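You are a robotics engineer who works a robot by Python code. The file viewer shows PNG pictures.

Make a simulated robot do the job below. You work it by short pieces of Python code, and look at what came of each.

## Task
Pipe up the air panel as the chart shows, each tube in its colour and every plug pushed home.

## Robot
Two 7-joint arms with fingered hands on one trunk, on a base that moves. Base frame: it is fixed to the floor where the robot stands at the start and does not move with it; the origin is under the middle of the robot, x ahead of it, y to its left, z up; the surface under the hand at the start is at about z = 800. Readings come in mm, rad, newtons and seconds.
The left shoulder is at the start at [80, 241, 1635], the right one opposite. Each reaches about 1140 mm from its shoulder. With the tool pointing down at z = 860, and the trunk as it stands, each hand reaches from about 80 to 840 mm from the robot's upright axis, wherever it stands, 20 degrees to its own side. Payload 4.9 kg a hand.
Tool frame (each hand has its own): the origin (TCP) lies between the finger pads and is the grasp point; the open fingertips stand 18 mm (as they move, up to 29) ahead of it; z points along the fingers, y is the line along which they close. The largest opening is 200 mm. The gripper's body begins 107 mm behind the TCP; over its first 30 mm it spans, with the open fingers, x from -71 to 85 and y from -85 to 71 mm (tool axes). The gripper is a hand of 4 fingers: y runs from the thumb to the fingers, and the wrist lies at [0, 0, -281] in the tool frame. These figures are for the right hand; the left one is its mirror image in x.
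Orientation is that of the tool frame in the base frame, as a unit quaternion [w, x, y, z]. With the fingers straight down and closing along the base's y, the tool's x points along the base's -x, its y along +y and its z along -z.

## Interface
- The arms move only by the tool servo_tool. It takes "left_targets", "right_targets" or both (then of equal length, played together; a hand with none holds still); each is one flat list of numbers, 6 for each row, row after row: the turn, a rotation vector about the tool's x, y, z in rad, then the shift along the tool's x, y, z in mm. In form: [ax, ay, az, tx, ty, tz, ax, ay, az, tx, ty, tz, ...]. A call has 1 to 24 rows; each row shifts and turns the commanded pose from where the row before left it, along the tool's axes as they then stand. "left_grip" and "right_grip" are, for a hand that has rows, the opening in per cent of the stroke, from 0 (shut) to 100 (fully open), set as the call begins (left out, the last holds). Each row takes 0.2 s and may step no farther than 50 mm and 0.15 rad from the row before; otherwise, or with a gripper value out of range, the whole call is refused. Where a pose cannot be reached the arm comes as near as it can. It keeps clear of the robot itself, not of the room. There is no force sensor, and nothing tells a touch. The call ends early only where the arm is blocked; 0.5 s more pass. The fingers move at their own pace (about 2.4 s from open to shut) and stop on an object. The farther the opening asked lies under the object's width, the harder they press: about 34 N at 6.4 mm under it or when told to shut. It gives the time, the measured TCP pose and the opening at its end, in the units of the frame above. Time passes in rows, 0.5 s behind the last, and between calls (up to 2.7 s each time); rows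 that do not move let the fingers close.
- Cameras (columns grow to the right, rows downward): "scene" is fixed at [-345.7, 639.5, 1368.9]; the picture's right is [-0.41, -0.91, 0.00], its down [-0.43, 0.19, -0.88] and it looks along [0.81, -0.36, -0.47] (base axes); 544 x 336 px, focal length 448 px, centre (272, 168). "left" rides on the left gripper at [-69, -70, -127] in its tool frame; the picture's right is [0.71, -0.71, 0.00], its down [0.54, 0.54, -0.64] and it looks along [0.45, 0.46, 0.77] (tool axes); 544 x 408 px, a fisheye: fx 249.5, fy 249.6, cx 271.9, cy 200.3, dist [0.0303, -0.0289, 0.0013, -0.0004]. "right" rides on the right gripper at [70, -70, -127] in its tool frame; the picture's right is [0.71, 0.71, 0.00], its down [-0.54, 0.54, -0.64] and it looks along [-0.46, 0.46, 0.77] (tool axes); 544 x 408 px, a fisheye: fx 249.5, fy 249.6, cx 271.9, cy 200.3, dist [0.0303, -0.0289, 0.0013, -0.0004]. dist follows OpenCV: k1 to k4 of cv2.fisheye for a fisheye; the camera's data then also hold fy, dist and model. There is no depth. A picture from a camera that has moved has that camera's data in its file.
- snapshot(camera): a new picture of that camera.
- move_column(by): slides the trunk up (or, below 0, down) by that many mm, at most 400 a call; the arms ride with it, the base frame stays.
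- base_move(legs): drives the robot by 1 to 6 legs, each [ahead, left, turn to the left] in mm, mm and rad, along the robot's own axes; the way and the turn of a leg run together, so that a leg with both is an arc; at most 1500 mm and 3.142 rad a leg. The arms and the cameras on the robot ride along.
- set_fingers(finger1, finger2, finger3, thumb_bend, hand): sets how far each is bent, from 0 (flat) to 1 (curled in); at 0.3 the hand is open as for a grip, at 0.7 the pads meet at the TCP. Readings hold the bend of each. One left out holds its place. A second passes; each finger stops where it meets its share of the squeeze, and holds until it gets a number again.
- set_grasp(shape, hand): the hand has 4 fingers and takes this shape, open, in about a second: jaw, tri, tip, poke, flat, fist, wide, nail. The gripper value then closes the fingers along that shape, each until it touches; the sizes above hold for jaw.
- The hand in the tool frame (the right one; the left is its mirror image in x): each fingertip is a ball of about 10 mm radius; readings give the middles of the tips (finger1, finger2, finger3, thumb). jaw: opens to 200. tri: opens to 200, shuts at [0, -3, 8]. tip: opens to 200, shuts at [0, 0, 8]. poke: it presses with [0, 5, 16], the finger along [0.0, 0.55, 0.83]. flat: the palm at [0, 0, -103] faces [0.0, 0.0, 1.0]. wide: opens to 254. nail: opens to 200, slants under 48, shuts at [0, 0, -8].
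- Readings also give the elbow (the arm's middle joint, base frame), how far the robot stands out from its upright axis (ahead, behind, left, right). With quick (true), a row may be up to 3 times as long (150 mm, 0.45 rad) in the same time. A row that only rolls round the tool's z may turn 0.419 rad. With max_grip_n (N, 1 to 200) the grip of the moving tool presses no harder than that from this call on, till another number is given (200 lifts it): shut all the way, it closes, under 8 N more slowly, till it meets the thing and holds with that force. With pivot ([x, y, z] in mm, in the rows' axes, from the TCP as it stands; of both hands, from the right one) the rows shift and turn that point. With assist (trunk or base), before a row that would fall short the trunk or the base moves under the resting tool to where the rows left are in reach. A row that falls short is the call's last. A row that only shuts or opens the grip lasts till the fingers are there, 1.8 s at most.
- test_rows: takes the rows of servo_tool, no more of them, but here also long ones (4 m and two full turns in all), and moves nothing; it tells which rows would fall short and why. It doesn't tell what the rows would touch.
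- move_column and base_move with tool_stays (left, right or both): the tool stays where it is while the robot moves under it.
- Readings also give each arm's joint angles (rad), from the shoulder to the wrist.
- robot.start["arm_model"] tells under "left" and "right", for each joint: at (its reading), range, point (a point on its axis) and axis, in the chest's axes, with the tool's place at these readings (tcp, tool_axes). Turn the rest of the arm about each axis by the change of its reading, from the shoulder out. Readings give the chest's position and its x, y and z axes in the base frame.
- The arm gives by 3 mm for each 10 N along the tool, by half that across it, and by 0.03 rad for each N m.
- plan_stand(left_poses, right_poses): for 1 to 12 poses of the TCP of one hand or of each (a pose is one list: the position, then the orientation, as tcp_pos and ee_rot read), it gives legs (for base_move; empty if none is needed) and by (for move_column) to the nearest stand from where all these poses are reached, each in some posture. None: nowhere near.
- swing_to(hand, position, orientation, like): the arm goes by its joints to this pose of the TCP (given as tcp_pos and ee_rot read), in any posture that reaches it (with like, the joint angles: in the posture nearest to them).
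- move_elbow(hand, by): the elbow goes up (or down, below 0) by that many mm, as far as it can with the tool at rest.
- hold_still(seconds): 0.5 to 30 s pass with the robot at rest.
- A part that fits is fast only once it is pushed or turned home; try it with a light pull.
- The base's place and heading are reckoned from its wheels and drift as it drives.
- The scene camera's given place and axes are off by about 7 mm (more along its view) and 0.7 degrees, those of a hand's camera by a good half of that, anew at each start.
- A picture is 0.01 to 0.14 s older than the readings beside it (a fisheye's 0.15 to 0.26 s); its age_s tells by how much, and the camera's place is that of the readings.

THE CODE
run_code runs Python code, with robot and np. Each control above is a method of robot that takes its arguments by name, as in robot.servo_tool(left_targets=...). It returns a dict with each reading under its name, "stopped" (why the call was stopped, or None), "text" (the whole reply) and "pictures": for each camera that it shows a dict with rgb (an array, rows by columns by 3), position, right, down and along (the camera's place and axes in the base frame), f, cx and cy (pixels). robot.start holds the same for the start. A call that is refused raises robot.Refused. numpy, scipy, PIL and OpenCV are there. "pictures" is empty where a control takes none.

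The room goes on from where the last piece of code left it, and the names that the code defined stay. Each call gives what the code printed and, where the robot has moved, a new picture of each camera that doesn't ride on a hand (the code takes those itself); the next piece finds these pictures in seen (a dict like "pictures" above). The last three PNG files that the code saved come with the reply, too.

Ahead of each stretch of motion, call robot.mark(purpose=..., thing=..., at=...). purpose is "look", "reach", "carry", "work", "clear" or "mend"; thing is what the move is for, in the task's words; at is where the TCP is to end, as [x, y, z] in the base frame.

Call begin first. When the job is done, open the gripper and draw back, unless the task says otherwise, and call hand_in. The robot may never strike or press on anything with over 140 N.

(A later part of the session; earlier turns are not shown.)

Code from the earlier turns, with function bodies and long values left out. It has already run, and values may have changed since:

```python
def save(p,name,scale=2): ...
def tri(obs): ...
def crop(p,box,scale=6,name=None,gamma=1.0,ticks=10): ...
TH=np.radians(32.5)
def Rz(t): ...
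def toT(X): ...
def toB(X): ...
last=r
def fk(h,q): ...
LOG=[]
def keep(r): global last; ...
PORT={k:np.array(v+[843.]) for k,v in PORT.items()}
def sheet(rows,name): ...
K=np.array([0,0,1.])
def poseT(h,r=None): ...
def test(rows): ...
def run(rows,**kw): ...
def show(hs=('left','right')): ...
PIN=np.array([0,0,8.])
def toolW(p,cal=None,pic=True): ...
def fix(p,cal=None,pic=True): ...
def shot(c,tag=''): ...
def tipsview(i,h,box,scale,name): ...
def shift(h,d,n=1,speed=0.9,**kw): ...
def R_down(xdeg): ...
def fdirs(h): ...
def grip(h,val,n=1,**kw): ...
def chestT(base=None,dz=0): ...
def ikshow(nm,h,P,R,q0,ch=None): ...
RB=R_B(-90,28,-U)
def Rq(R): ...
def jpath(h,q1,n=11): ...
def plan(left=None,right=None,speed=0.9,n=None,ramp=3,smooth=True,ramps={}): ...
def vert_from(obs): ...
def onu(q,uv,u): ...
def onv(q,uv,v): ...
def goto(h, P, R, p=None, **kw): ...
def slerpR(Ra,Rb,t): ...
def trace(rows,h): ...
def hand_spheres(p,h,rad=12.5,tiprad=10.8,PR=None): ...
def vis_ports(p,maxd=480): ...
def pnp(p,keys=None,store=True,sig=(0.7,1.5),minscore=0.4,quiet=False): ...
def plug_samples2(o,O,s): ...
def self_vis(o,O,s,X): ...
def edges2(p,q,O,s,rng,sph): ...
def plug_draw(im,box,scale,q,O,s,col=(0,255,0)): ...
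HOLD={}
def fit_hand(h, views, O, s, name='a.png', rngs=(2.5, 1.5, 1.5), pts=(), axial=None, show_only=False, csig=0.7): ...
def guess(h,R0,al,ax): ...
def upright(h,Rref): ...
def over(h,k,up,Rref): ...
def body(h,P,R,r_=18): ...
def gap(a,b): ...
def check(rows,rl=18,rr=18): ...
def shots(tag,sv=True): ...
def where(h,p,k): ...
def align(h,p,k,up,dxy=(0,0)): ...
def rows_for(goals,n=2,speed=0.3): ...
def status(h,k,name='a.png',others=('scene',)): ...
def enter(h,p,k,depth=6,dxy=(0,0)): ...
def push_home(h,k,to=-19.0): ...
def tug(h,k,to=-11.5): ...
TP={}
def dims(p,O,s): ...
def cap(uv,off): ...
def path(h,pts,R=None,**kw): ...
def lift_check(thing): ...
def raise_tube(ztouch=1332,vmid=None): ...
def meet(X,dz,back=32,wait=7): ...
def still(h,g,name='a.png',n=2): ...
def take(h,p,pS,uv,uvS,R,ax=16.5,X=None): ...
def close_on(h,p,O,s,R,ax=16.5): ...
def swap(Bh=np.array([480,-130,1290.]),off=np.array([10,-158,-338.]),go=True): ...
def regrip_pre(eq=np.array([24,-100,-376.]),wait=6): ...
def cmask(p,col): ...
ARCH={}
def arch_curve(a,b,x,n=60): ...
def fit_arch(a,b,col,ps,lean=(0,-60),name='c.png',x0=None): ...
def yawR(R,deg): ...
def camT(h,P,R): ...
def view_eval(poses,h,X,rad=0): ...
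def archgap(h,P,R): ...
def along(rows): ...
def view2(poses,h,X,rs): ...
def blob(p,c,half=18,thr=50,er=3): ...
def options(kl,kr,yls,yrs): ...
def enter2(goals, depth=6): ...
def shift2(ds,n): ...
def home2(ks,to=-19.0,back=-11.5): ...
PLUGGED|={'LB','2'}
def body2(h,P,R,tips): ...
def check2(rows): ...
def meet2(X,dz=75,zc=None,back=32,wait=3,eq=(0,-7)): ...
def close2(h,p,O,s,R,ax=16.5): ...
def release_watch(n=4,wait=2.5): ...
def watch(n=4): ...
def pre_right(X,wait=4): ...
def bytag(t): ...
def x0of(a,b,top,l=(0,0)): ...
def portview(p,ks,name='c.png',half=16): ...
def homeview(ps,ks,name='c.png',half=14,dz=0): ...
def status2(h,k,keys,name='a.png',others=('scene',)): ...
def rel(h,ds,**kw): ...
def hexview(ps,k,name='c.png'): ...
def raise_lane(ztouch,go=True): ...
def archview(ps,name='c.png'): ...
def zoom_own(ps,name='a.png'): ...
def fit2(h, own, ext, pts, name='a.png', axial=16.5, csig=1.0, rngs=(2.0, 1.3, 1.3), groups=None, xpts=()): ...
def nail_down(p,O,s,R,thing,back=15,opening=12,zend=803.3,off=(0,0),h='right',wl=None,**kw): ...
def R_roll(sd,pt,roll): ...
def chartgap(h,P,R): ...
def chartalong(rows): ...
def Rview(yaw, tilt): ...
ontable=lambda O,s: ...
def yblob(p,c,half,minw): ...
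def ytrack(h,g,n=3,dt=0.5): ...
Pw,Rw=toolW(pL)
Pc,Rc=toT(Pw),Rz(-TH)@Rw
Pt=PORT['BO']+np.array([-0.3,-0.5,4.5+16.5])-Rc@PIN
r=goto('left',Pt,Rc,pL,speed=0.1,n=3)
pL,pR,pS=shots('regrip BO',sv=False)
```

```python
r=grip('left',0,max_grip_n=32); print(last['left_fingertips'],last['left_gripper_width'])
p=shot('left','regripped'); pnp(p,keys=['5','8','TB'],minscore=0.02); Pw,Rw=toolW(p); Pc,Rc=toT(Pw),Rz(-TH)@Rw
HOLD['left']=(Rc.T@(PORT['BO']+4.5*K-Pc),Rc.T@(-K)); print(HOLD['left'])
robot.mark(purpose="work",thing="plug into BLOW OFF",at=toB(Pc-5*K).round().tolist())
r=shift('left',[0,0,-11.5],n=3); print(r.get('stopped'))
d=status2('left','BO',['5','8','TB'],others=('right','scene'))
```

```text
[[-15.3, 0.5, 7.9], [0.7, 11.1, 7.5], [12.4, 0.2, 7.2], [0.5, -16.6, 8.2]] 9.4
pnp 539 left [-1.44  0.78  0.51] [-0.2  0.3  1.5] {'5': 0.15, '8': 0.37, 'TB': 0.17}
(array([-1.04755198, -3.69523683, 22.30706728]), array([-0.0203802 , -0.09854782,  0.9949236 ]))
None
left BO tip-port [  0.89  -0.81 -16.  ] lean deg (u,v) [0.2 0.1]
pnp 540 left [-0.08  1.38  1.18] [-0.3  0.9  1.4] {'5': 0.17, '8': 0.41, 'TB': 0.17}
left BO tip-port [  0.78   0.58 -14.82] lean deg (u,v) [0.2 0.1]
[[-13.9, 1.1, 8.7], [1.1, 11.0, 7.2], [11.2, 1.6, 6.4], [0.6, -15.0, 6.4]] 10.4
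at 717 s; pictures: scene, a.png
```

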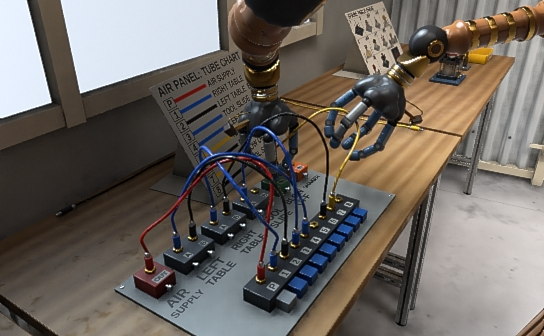

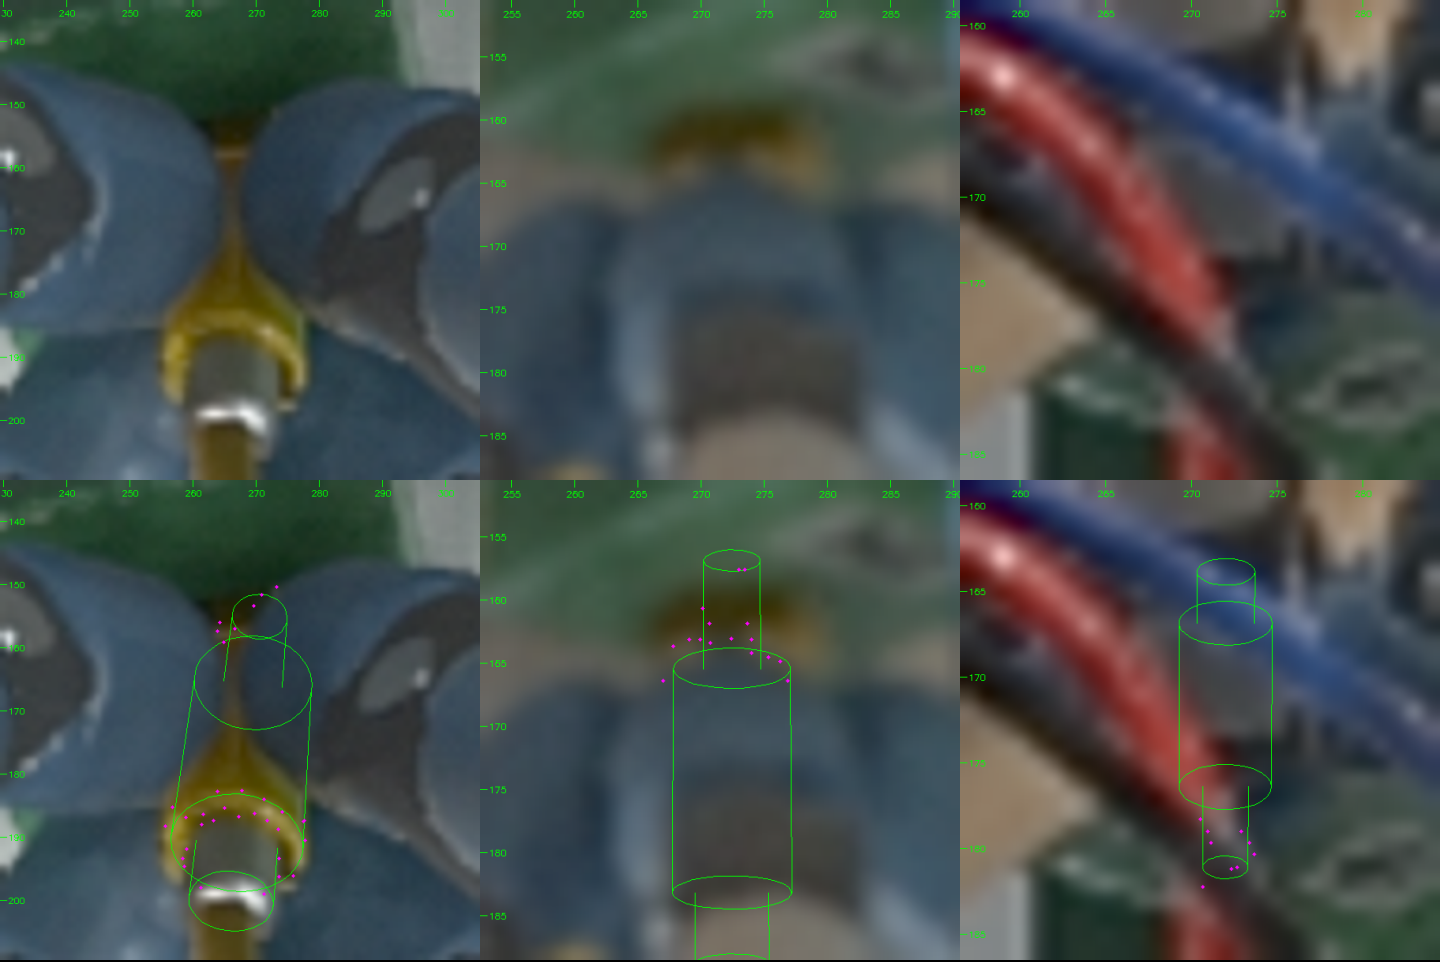

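```python
r=shift('left',[0,0,-3],n=1); p=shot('left','push BO'); pnp(p,keys=['5','8','TB'],minscore=0.02); where('left',p,'BO')
r=shift('left',[0,0,11],n=2); print(r.get('stopped'))
d=status2('left','BO',['5','8','TB'],others=('right','scene'))
```

```text
pnp 543 left [-0.08  1.23  0.31] [-0.3  0.3  0.8] {'5': 0.12, '8': 0.28, 'TB': 0.14}
left BO tip-port [  0.76   0.33 -16.14] lean deg (u,v) [0.2 0.2]
None
left BO tip-port [  0.37   0.07 -14.88] lean deg (u,v) [0.  0.2]
pnp 544 left [ 0.3   0.57 -0.46] [-0.1 -0.3  1.7] {'5': 0.1, '8': 0.39, 'TB': 0.17}
left BO tip-port [  0.67   0.64 -15.34] lean deg (u,v) [0.  0.2]
[[-13.9, 1.7, 7.4], [1.1, 11.0, 7.2], [10.9, -0.2, 8.0], [-0.6, -14.6, 7.8]] 9.9
at 719 s; pictures: scene, a.png
```

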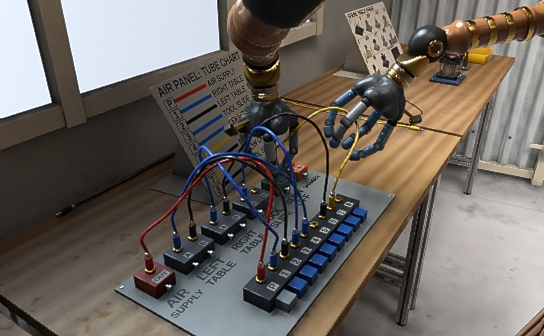

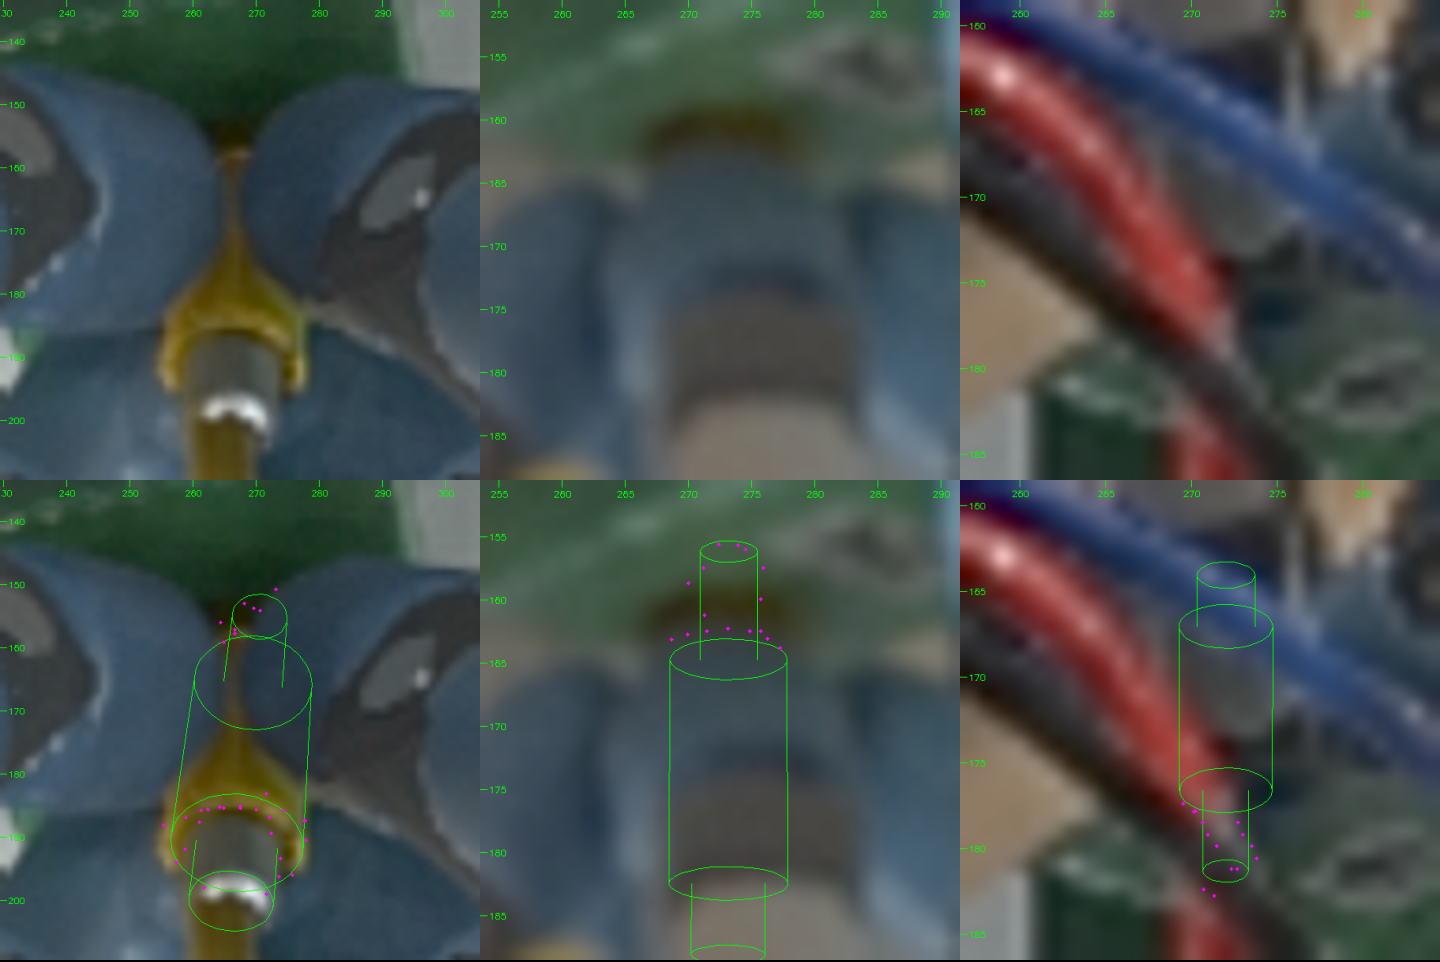

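```python
PLUGGED.add('BO')
pL,pR,pS=shots('before clear',sv=False); save(pR,'right.png'); crop(pS,(270,70,420,220),6,'a.png',0.8)
P,R=poseT('right'); print([(P+R@np.array(t)).round() for t in last['right_fingertips']])
```

```text
[array([ 413., -165.,  903.]), array([ 443., -140.,  933.]), array([ 477., -179.,  934.]), array([ 446., -205.,  903.])]
at 719 s; pictures: right.png, a.png
```

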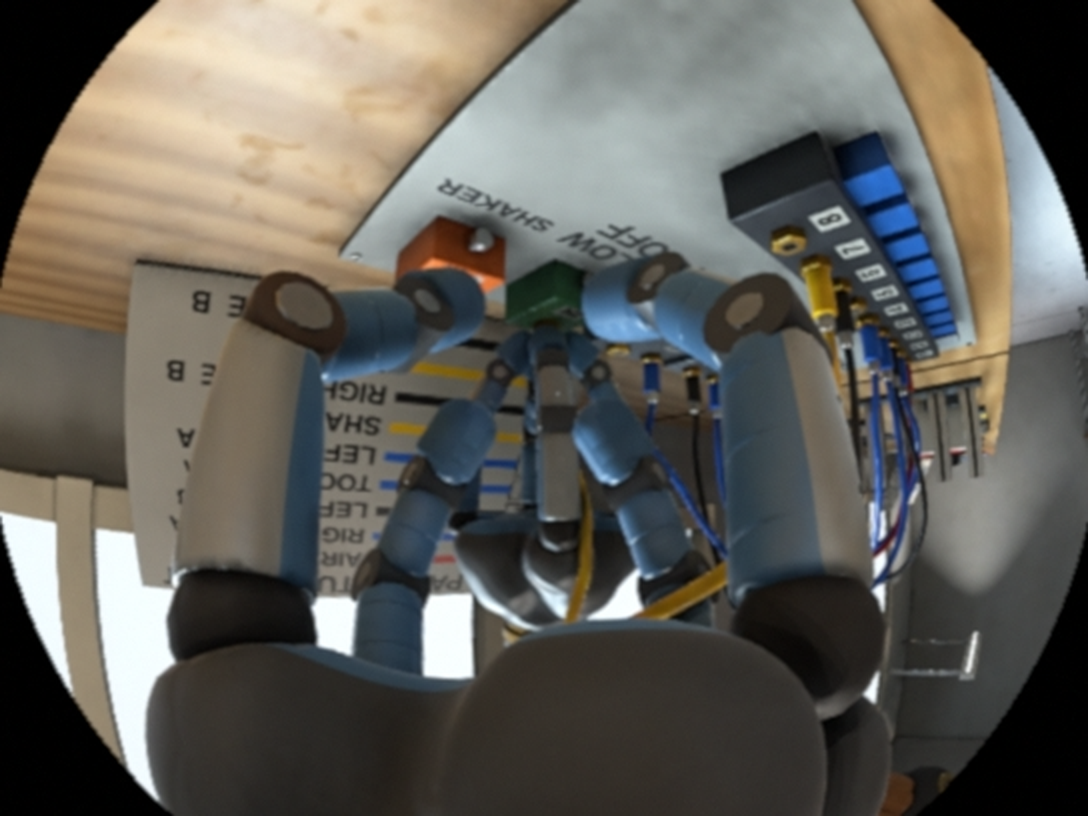

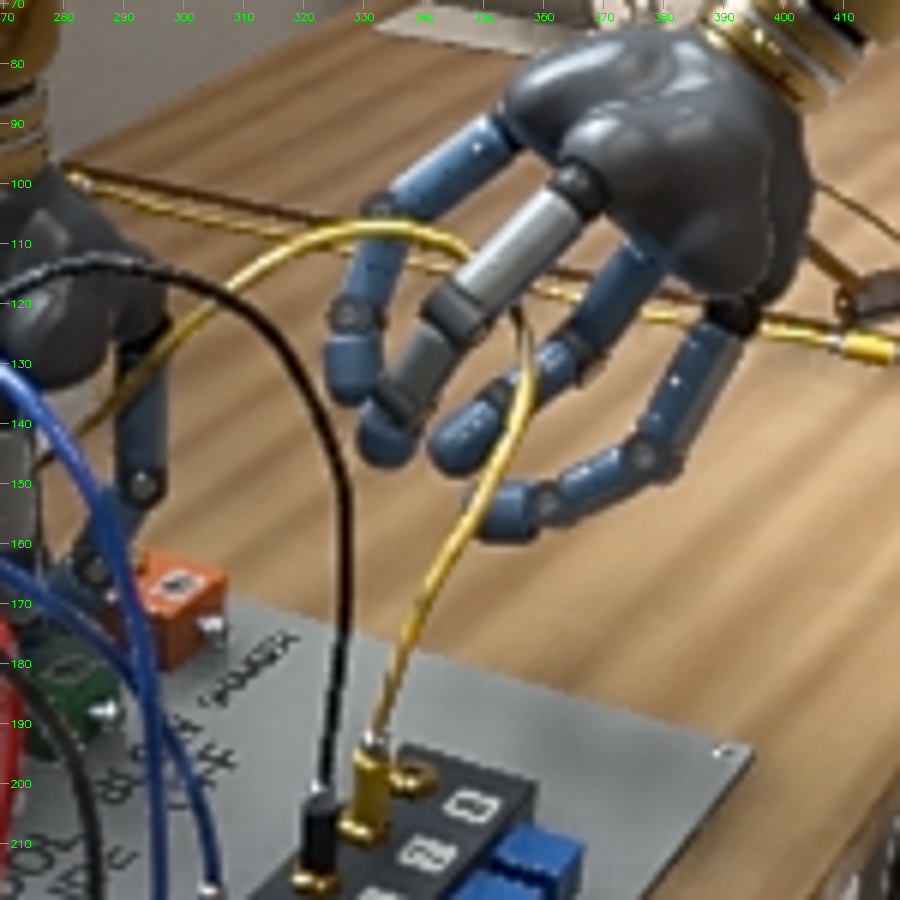

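```python
P0,R0=poseT('left'); P1,R1=poseT('right'); O,s=TP['ye2']; az=np.degrees(np.arctan2(s[1],s[0]))%360; Pn=np.array([O[0]+15,O[1],880.]); print(az,Pn)
Ps=np.array([420,-420,1060.]); Rs=slerpR(R1,R_down(az),0.6)
wl=[(P0+[0,0,30],R0),(P0+[8,-2,60],R0),(np.array([610,-70,1000.]),R0),(np.array([615,-70,1080.]),slerpR(R0,RB,0.3)),(np.array([595,-90,1130.]),RB)]
wr=[(P1+[0,0,80],R1),(P1+[-5,-5,160],R1),(np.array([425,-270,1095.]),slerpR(R1,Rs,0.4)),(Ps,Rs)]
rows=plan(left=wl,right=wr,speed=0.8,ramp=3); check(rows,31,50); along(rows); chartalong(rows); test(rows)
qs=ikshow('start','right',Ps,Rs,last['right_joint angles']); c,C=chestT()
for q0 in ([1.5,0.9,-2.3,1.6,0.7,-1.1,-1.0],[1.3,0.5,-1.5,1.6,0.4,-1.3,-1.3],[1.0,0.3,-0.8,1.5,0.2,-1.4,-1.8]):
    q=ikshow('ye2','right',Pn,R_down(az),q0)
    print([(C@fk('right',qs+(q-qs)*t)[0]+c).round().astype(int).tolist() for t in np.linspace(0,1,9)])
```

```text
182.28187497690476 [ 398.03391426 -630.59547742  880.        ]
dist [175, 175, 199, 204, 211, 238, 267, 297, 326, 356, 376] gap [50, 57, 84, 91, 102, 140, 177, 199, 219, 237, 251]
left arch gap [47, 79, 112, 135, 155, 166, 169, 173, 177, 182, 186]
right arch gap [226, 228, 234, 245, 263, 301, 339, 376, 411, 444, 468]
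left chart gap [90, 108, 110, 130, 146, 149, 154, 160, 168, 178, 185]
right chart gap [249, 264, 284, 305, 329, 342, 350, 355, 357, 356, 355]
22 rows; every row is in reach
left fingertips at the last pose, as now bent (base frame): [[548.0, 226.0, 1130.0], [561.0, 239.0, 1130.0], [553.0, 250.0, 1123.0], [537.0, 241.0, 1120.0]]
right fingertips at the last pose, as now bent (base frame): [[548.0, -146.0, 1046.0], [559.0, -98.0, 1060.0], [608.0, -110.0, 1060.0], [597.0, -157.0, 1047.0]]
start [-1.46 -1.13  1.03  2.14  0.93 -1.15 -0.93] err 0.0 elb [  23. -685. 1422.]
ye2 [ 1.59  1.06 -2.16  1.48  1.02 -1.02 -1.4 ] err 0.0 elb [  57. -668. 1395.]
[[420, -420, 1060], [254, -270, 935], [229, -43, 942], [321, 127, 1032], [452, 187, 1128], [569, 140, 1158], [645, -19, 1095], [619, -297, 975], [398, -631, 880]]
ye2 [ 1.82  0.65 -1.77  1.48  0.64 -1.38 -1.74] err 0.0 elb [   6. -553. 1271.]
[[420, -420, 1060], [251, -342, 932], [200, -167, 895], [277, -17, 927], [418, 36, 985], [552, -23, 1023], [626, -178, 1012], [590, -401, 953], [398, -631, 880]]
ye2 [ 1.32  0.13 -0.64  1.48  0.08 -1.59 -2.28] err 0.0 elb [  77. -370. 1194.]
[[420, -420, 1060], [297, -442, 955], [212, -390, 881], [196, -309, 838], [245, -251, 821], [330, -253, 824], [410, -327, 838], [443, -462, 857], [398, -631, 880]]
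at 719 s; pictures: scene
```

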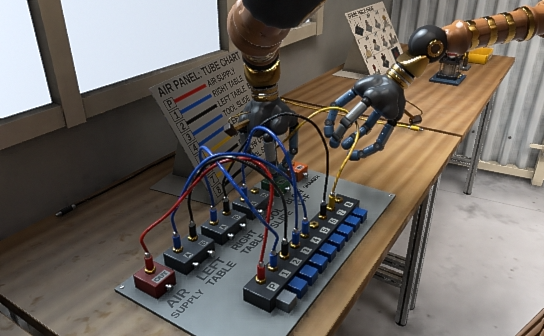

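```python
Pn=np.array([O[0]+15,O[1],868.])
wr=[(P1+[0,0,80],R1),(P1+[-5,-5,160],R1),(np.array([425,-280,1085.]),slerpR(R1,R_down(az),0.3)),(np.array([405,-520,980.]),slerpR(R1,R_down(az),0.85)),(Pn,R_down(az))]
rows=plan(left=wl,right=wr,speed=0.9,ramp=3); check(rows,31,50); test(rows)
T=trace(rows,'right'); print(len(T),[t[0].round().astype(int).tolist() for t in T[:12]])
```

```text
dist [176, 182, 213, 254, 315, 381, 448, 516, 580, 625] gap [50, 61, 84, 138, 203, 266, 326, 387, 440, 469]
20 rows; every row is in reach
left fingertips at the last pose, as now bent (base frame): [[547.0, 227.0, 1130.0], [560.0, 239.0, 1130.0], [553.0, 250.0, 1123.0], [536.0, 242.0, 1120.0]]
right fingertips at the last pose, as now bent (base frame): [[642.0, -339.0, 861.0], [651.0, -289.0, 861.0], [701.0, -299.0, 862.0], [692.0, -349.0, 862.0]]
20 [[441, -176, 934], [441, -176, 956], [441, -176, 992], [440, -176, 1032], [438, -178, 1071], [432, -201, 1085], [429, -241, 1085], [425, -280, 1085], [421, -320, 1081], [418, -358, 1070], [415, -394, 1055], [412, -429, 1037]]
at 719 s; pictures: scene
```

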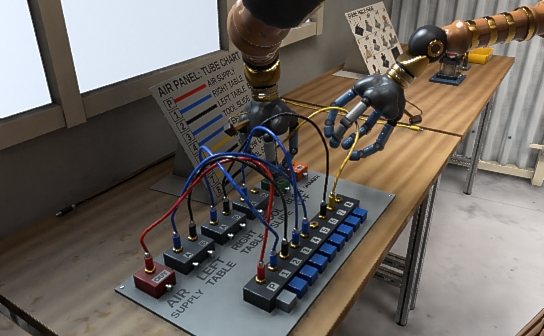

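```python
robot.mark(purpose="clear",thing="yellow tube at BLOW OFF",at=toB([432,-201,1085]).round().tolist())
run({'left':np.zeros((1,6)),'right':np.zeros((1,6))},left_grip=21,right_grip=42)
r=run({h:v[:6] for h,v in rows.items()}); print(r.get('stopped')); show()
pL,pR,pS=shots('lifted off',sv=False); save(pR,'right.png'); crop(pS,(240,20,440,220),5,'a.png',0.8)
```

```text
STOPPED: stopped in row 6 (right hand): the arm was blocked; the commanded pose is now the measured one
stopped in row 6 (right hand): the arm was blocked; the commanded pose is now the measured one
left [ 612.   -69.2 1036.8] z [-0.098 -0.113 -0.989] x [ 0.671 -0.742  0.018] q [0.361, 0.944, -1.51, 1.358, 1.082, -1.454, -1.426] elb [ 383.  288. 1374.] [0.61, 0.62, 0.61, 0.62] [[-31.3, 0.3, 7.3], [0.9, 30.5, 8.2], [31.6, 0.3, 8.1], [-0.2, -31.4, 8.8]]
right [ 430.  -185.5 1051.3] z [ 0.398  0.224 -0.89 ] x [-0.917  0.122 -0.38 ] q [-1.401, -0.663, 0.789, 2.279, 0.311, -1.297, -0.661] elb [  18. -541. 1263.] [0.53, 0.54, 0.53, 0.53] [[51.3, -0.1, 7.5], [-3.5, 48.8, 7.6], [-52.5, -0.3, 8.4], [0.0, -52.4, 7.6]]
t 723.6 base [-49.8 -48.3] 0.0108 chest z 1634.5
at 724 s; pictures: scene, right.png, a.png
```

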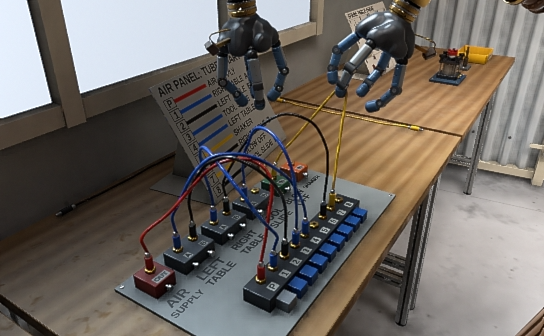

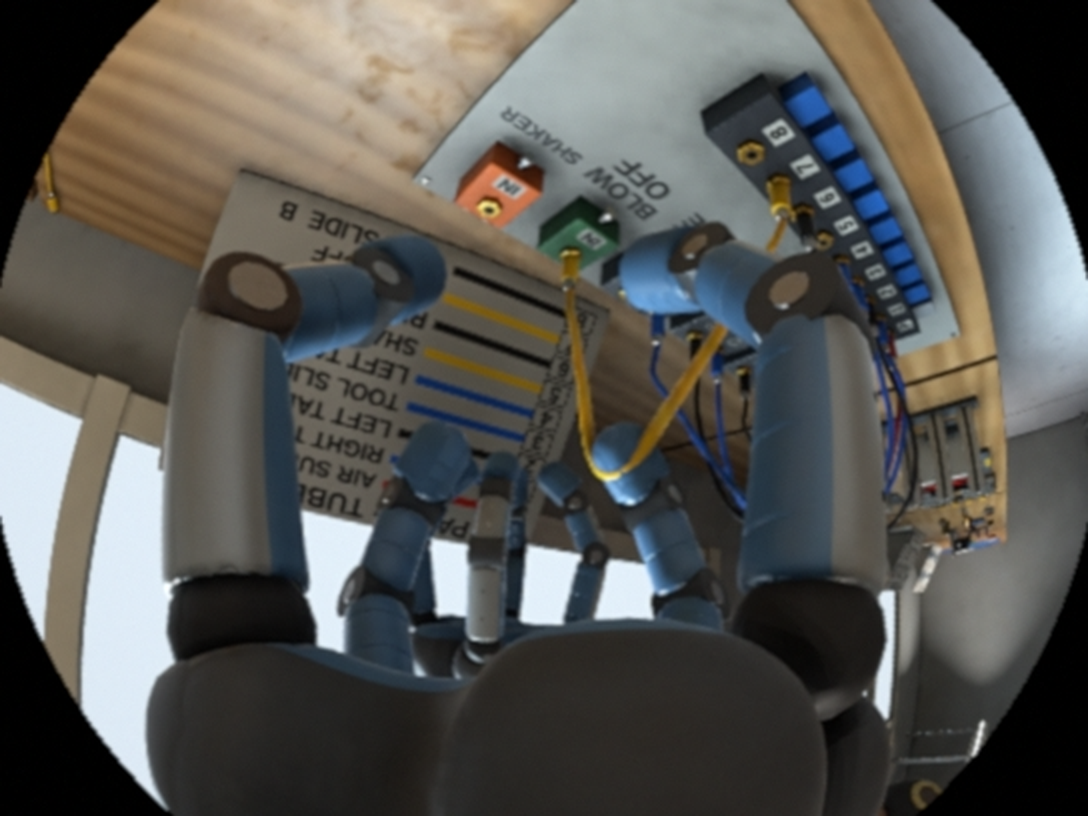

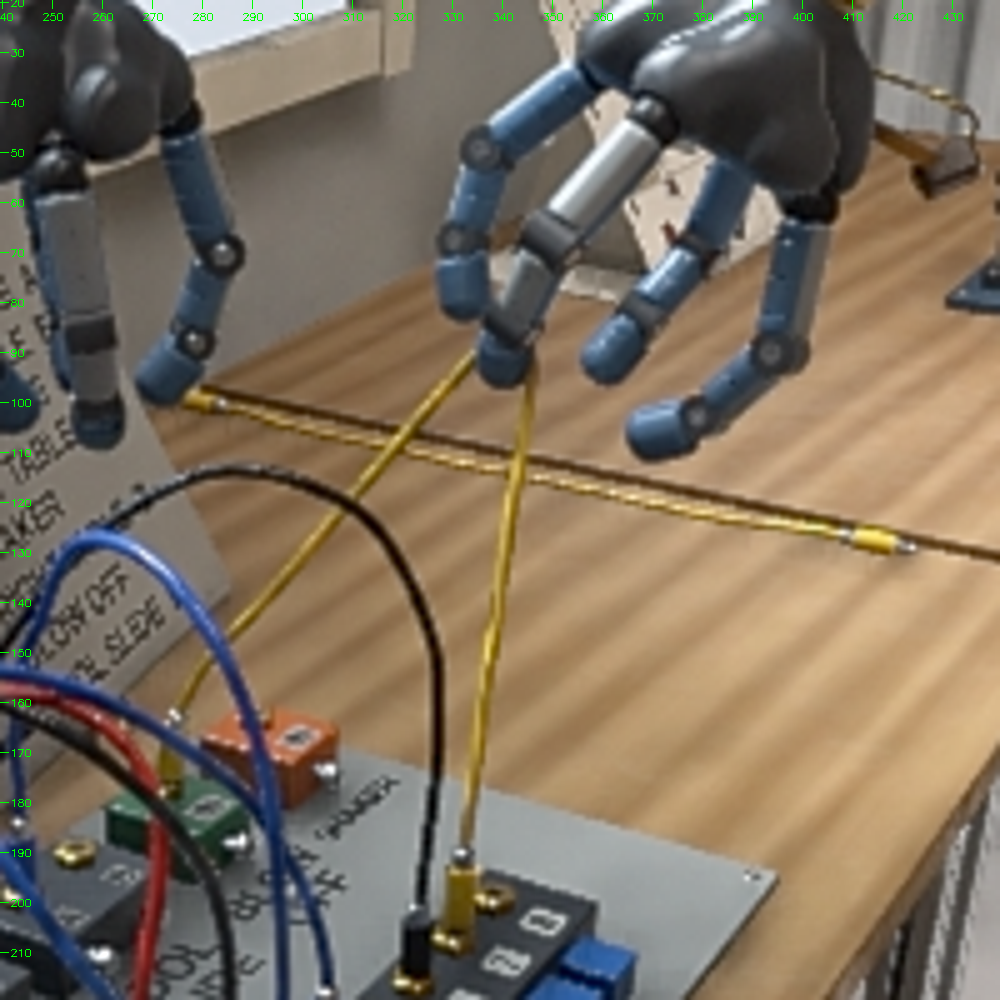

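```python
robot.mark(purpose="mend",thing="yellow tube caught on a fingertip",at=toB(poseT('right')[0]).round().tolist())
keep(robot.set_fingers(finger2=0.15,hand='right')); keep(robot.hold_still(seconds=0.5)); show()
pL,pR,pS=shots('unhook',sv=False); save(pR,'right.png'); crop(pS,(240,20,440,220),5,'a.png',0.8)
```

```text
left [ 611.7  -70.2 1038.7] z [-0.095 -0.113 -0.989] x [ 0.671 -0.741  0.02 ] q [0.358, 0.944, -1.508, 1.353, 1.084, -1.452, -1.429] elb [ 379.  287. 1376.] [0.61, 0.62, 0.61, 0.62] [[-31.3, 0.3, 7.3], [0.9, 30.5, 8.2], [31.6, 0.3, 8.1], [-0.2, -31.4, 8.8]]
right [ 428.3 -186.6 1056.3] z [ 0.406  0.262 -0.875] x [-0.914  0.133 -0.384] q [-1.381, -0.681, 0.791, 2.285, 0.347, -1.257, -0.672] elb [  11. -545. 1264.] [0.53, 0.15, 0.53, 0.53] [[51.3, -0.1, 7.5], [0.8, 132.5, -4.4], [-52.5, -0.3, 8.4], [0.0, -52.4, 7.6]]
t 726.3 base [-49.8 -48.3] 0.0108 chest z 1634.6
at 726 s; pictures: scene, right.png, a.png
```

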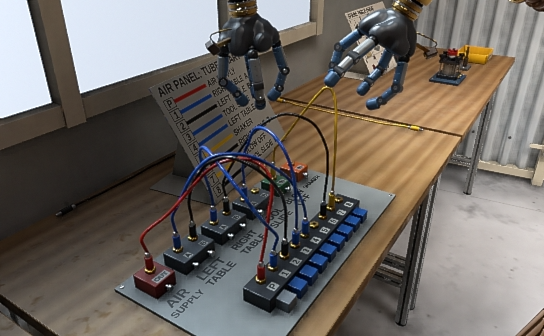

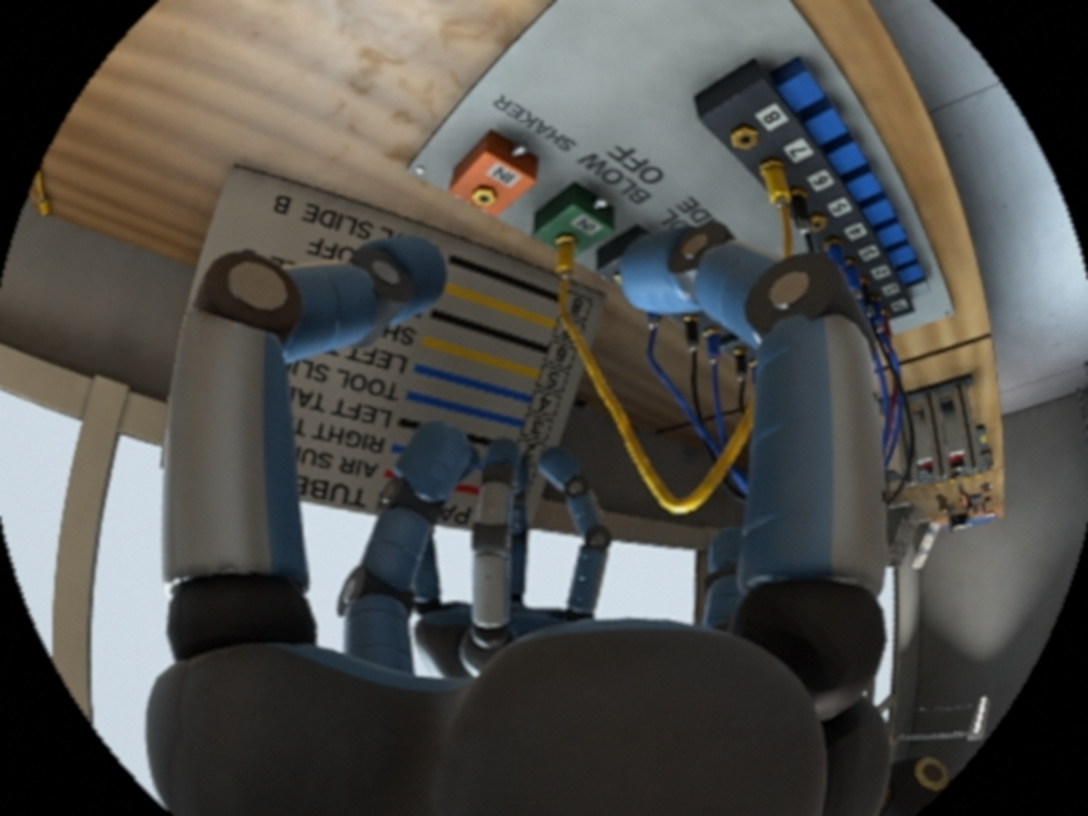

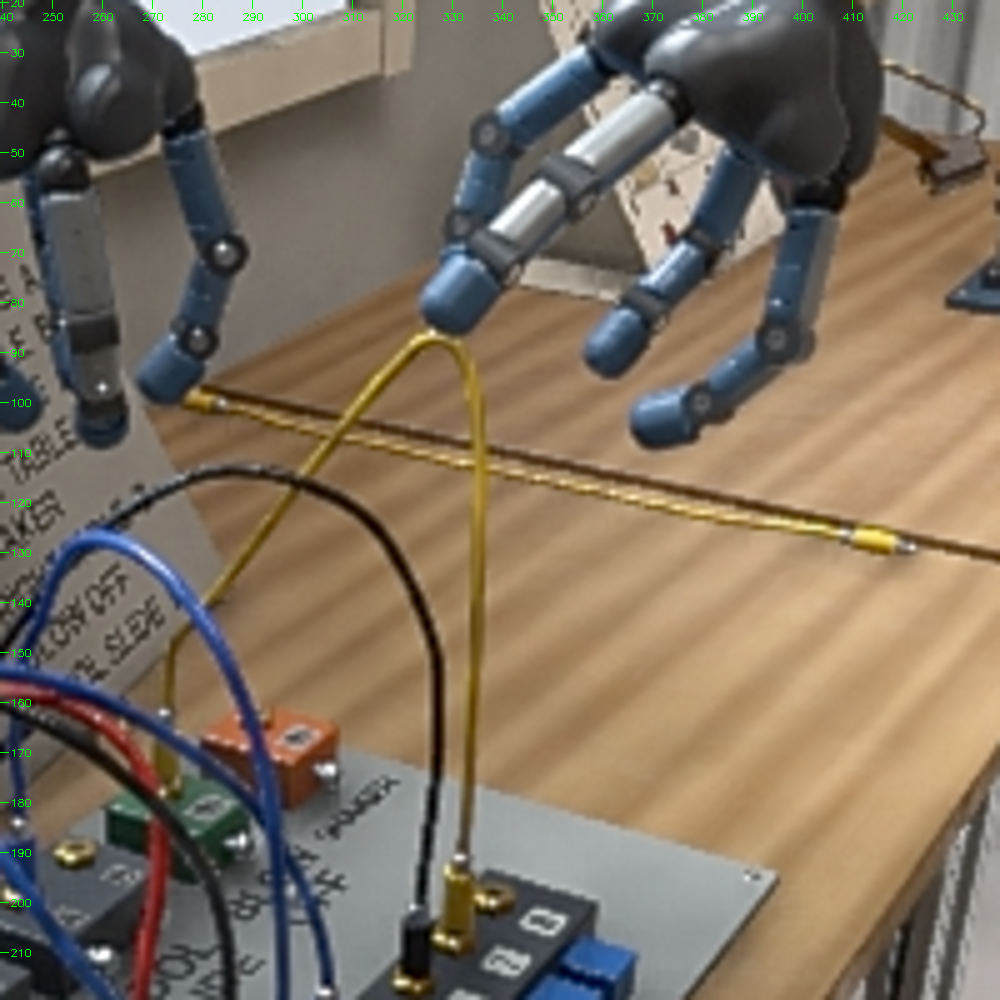

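```python
pnp(pR,keys=['8','SH','5'],minscore=0.02)
homeview([pS,pR],['7','BO'],name='a.png'); save(pL,'left.png')
old=[p for p in LOG if p['cam']=='scene' and p['tag']=='before clear'][-1]
sheet([[crop(p_,(316,184,346,220),20,None,0.6,ticks=2) for p_ in (old,pS)]+[crop(pS,(258,152,288,188),20,None,0.6,ticks=2)]],'b.png')
```

```text
pnp 554 right [ 0.38 -0.23 -0.07] [ 0.  -0.1 -0.7] {'8': 0.02, 'SH': 0.09, '5': 0.11}
at 726 s; pictures: a.png, left.png, b.png
```

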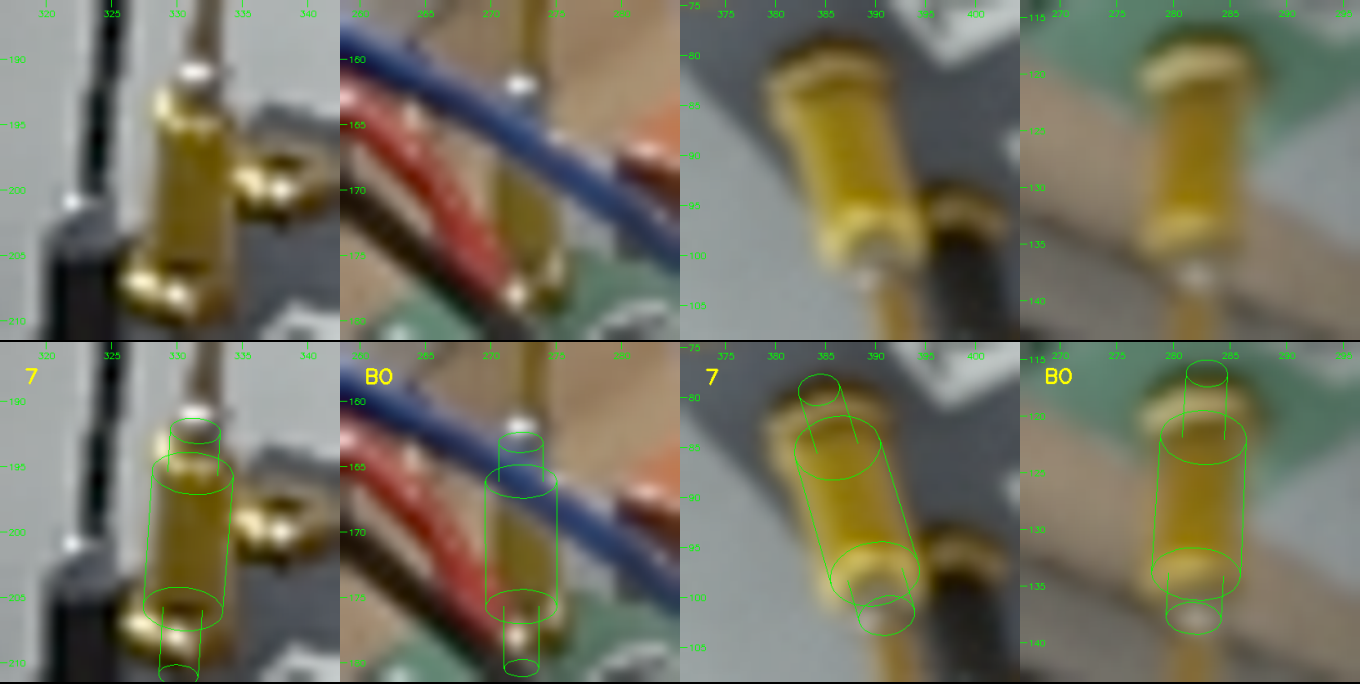

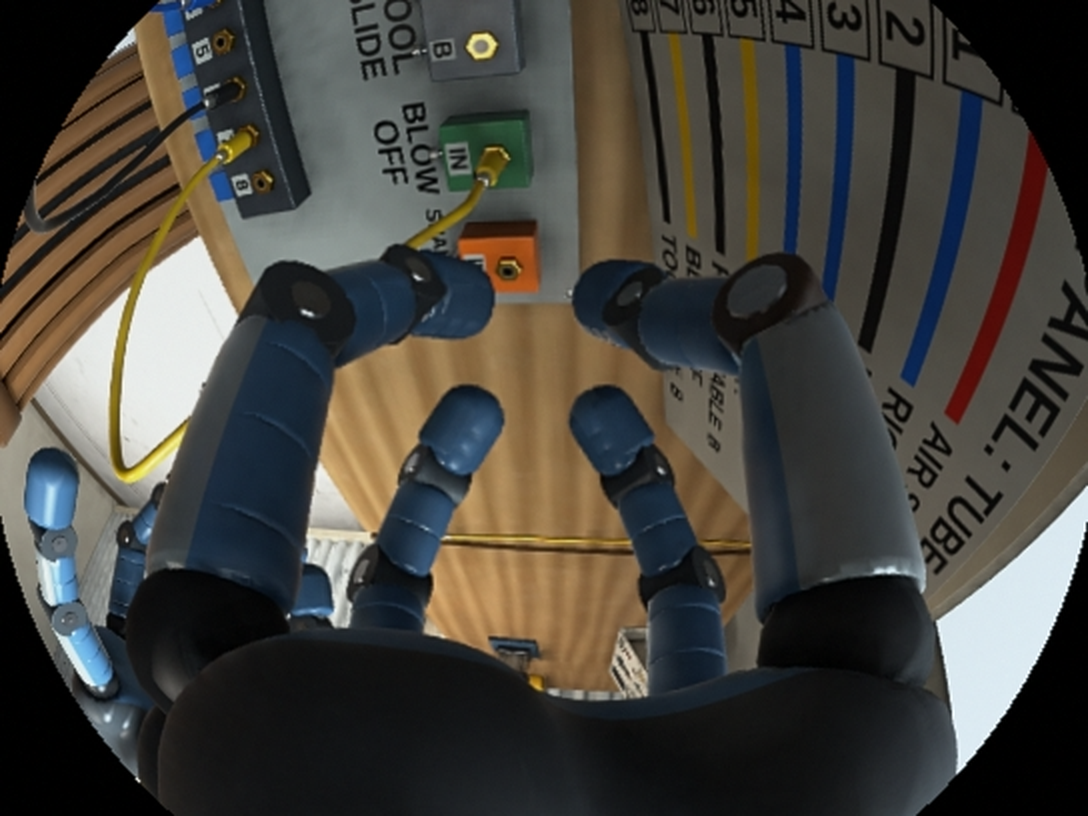

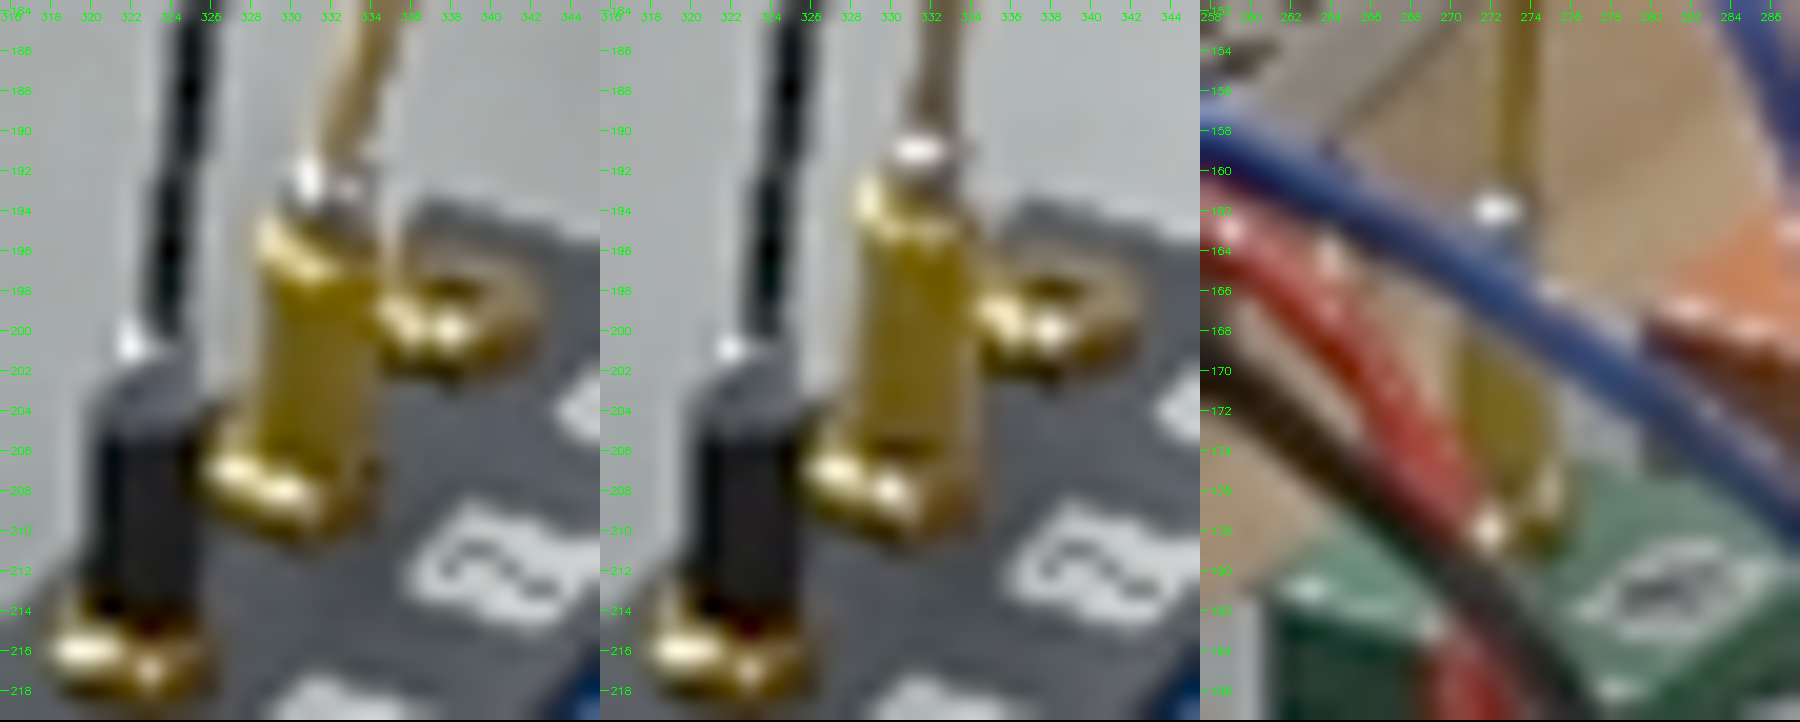

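```python
pnp(pL,keys=['8','SH','5','TB'],minscore=0.02)
X,e=tri([(fix(pR),(340,254)),(fix(pS),(326.5,87.5)),(fix(pL),(63,238))]); print(toT(X).round(),e)
homeview([pL],['7','BO'],name='a.png')
```

```text
pnp 553 left [-0.91  1.93  0.15] [ 0.9  0.8 -0.3] {'8': 0.08, 'SH': 0.18, '5': 0.17, 'TB': 0.25}
[ 445.  -83. 1082.] [array([-0.1, -0.3]), array([ 0.1, -0.5]), array([-0., -1.])]
at 726 s; pictures: a.png
```

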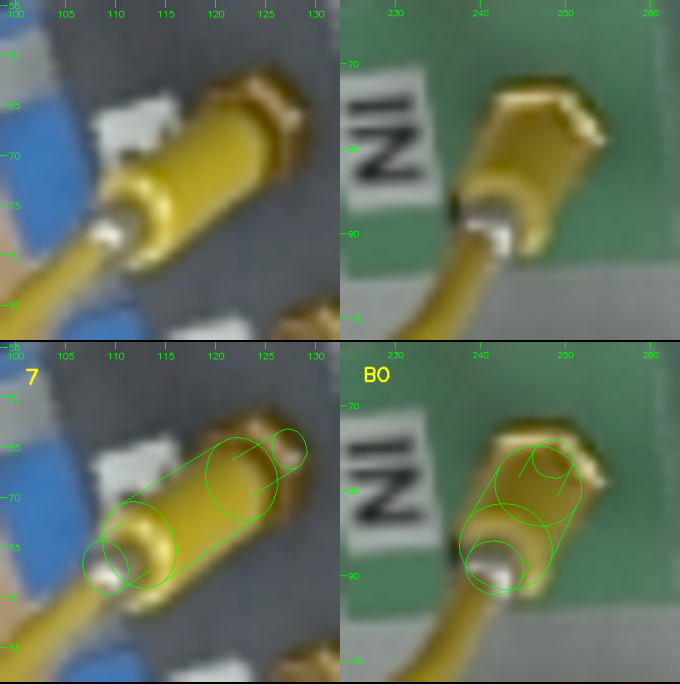

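```python
def curve_pts(pts):
    from scipy.interpolate import splprep,splev
    t,_=splprep(np.array(pts,float).T,s=0,k=3); return np.array(splev(np.linspace(0,1,49),t)).T
A,B=PORT['7'],PORT['BO']
ARCH[('7','BO')]=curve_pts([A+K*38,A+[2,-4,85],[402,-42,1005],[425,-68,1065],[445,-83,1082],[470,-84,1060],[515,-75,990],B+[-6,-2,80],B+K*38])
try: fit_arch('6','RB','black',[pS,pR,pL],x0=x0of('6','RB',280,(0,-15)),name=None)
except Exception as e: print(e)
archview([pS,pR,pL])
```

```text
[[388, 18, 880], [386, 15, 917], [387, 15, 978], [400, 24, 1031], [426, 41, 1060], [461, 60, 1063], [500, 79, 1042], [533, 95, 1007], [556, 106, 965], [564, 114, 922]]
at 726 s; pictures: c.png
```

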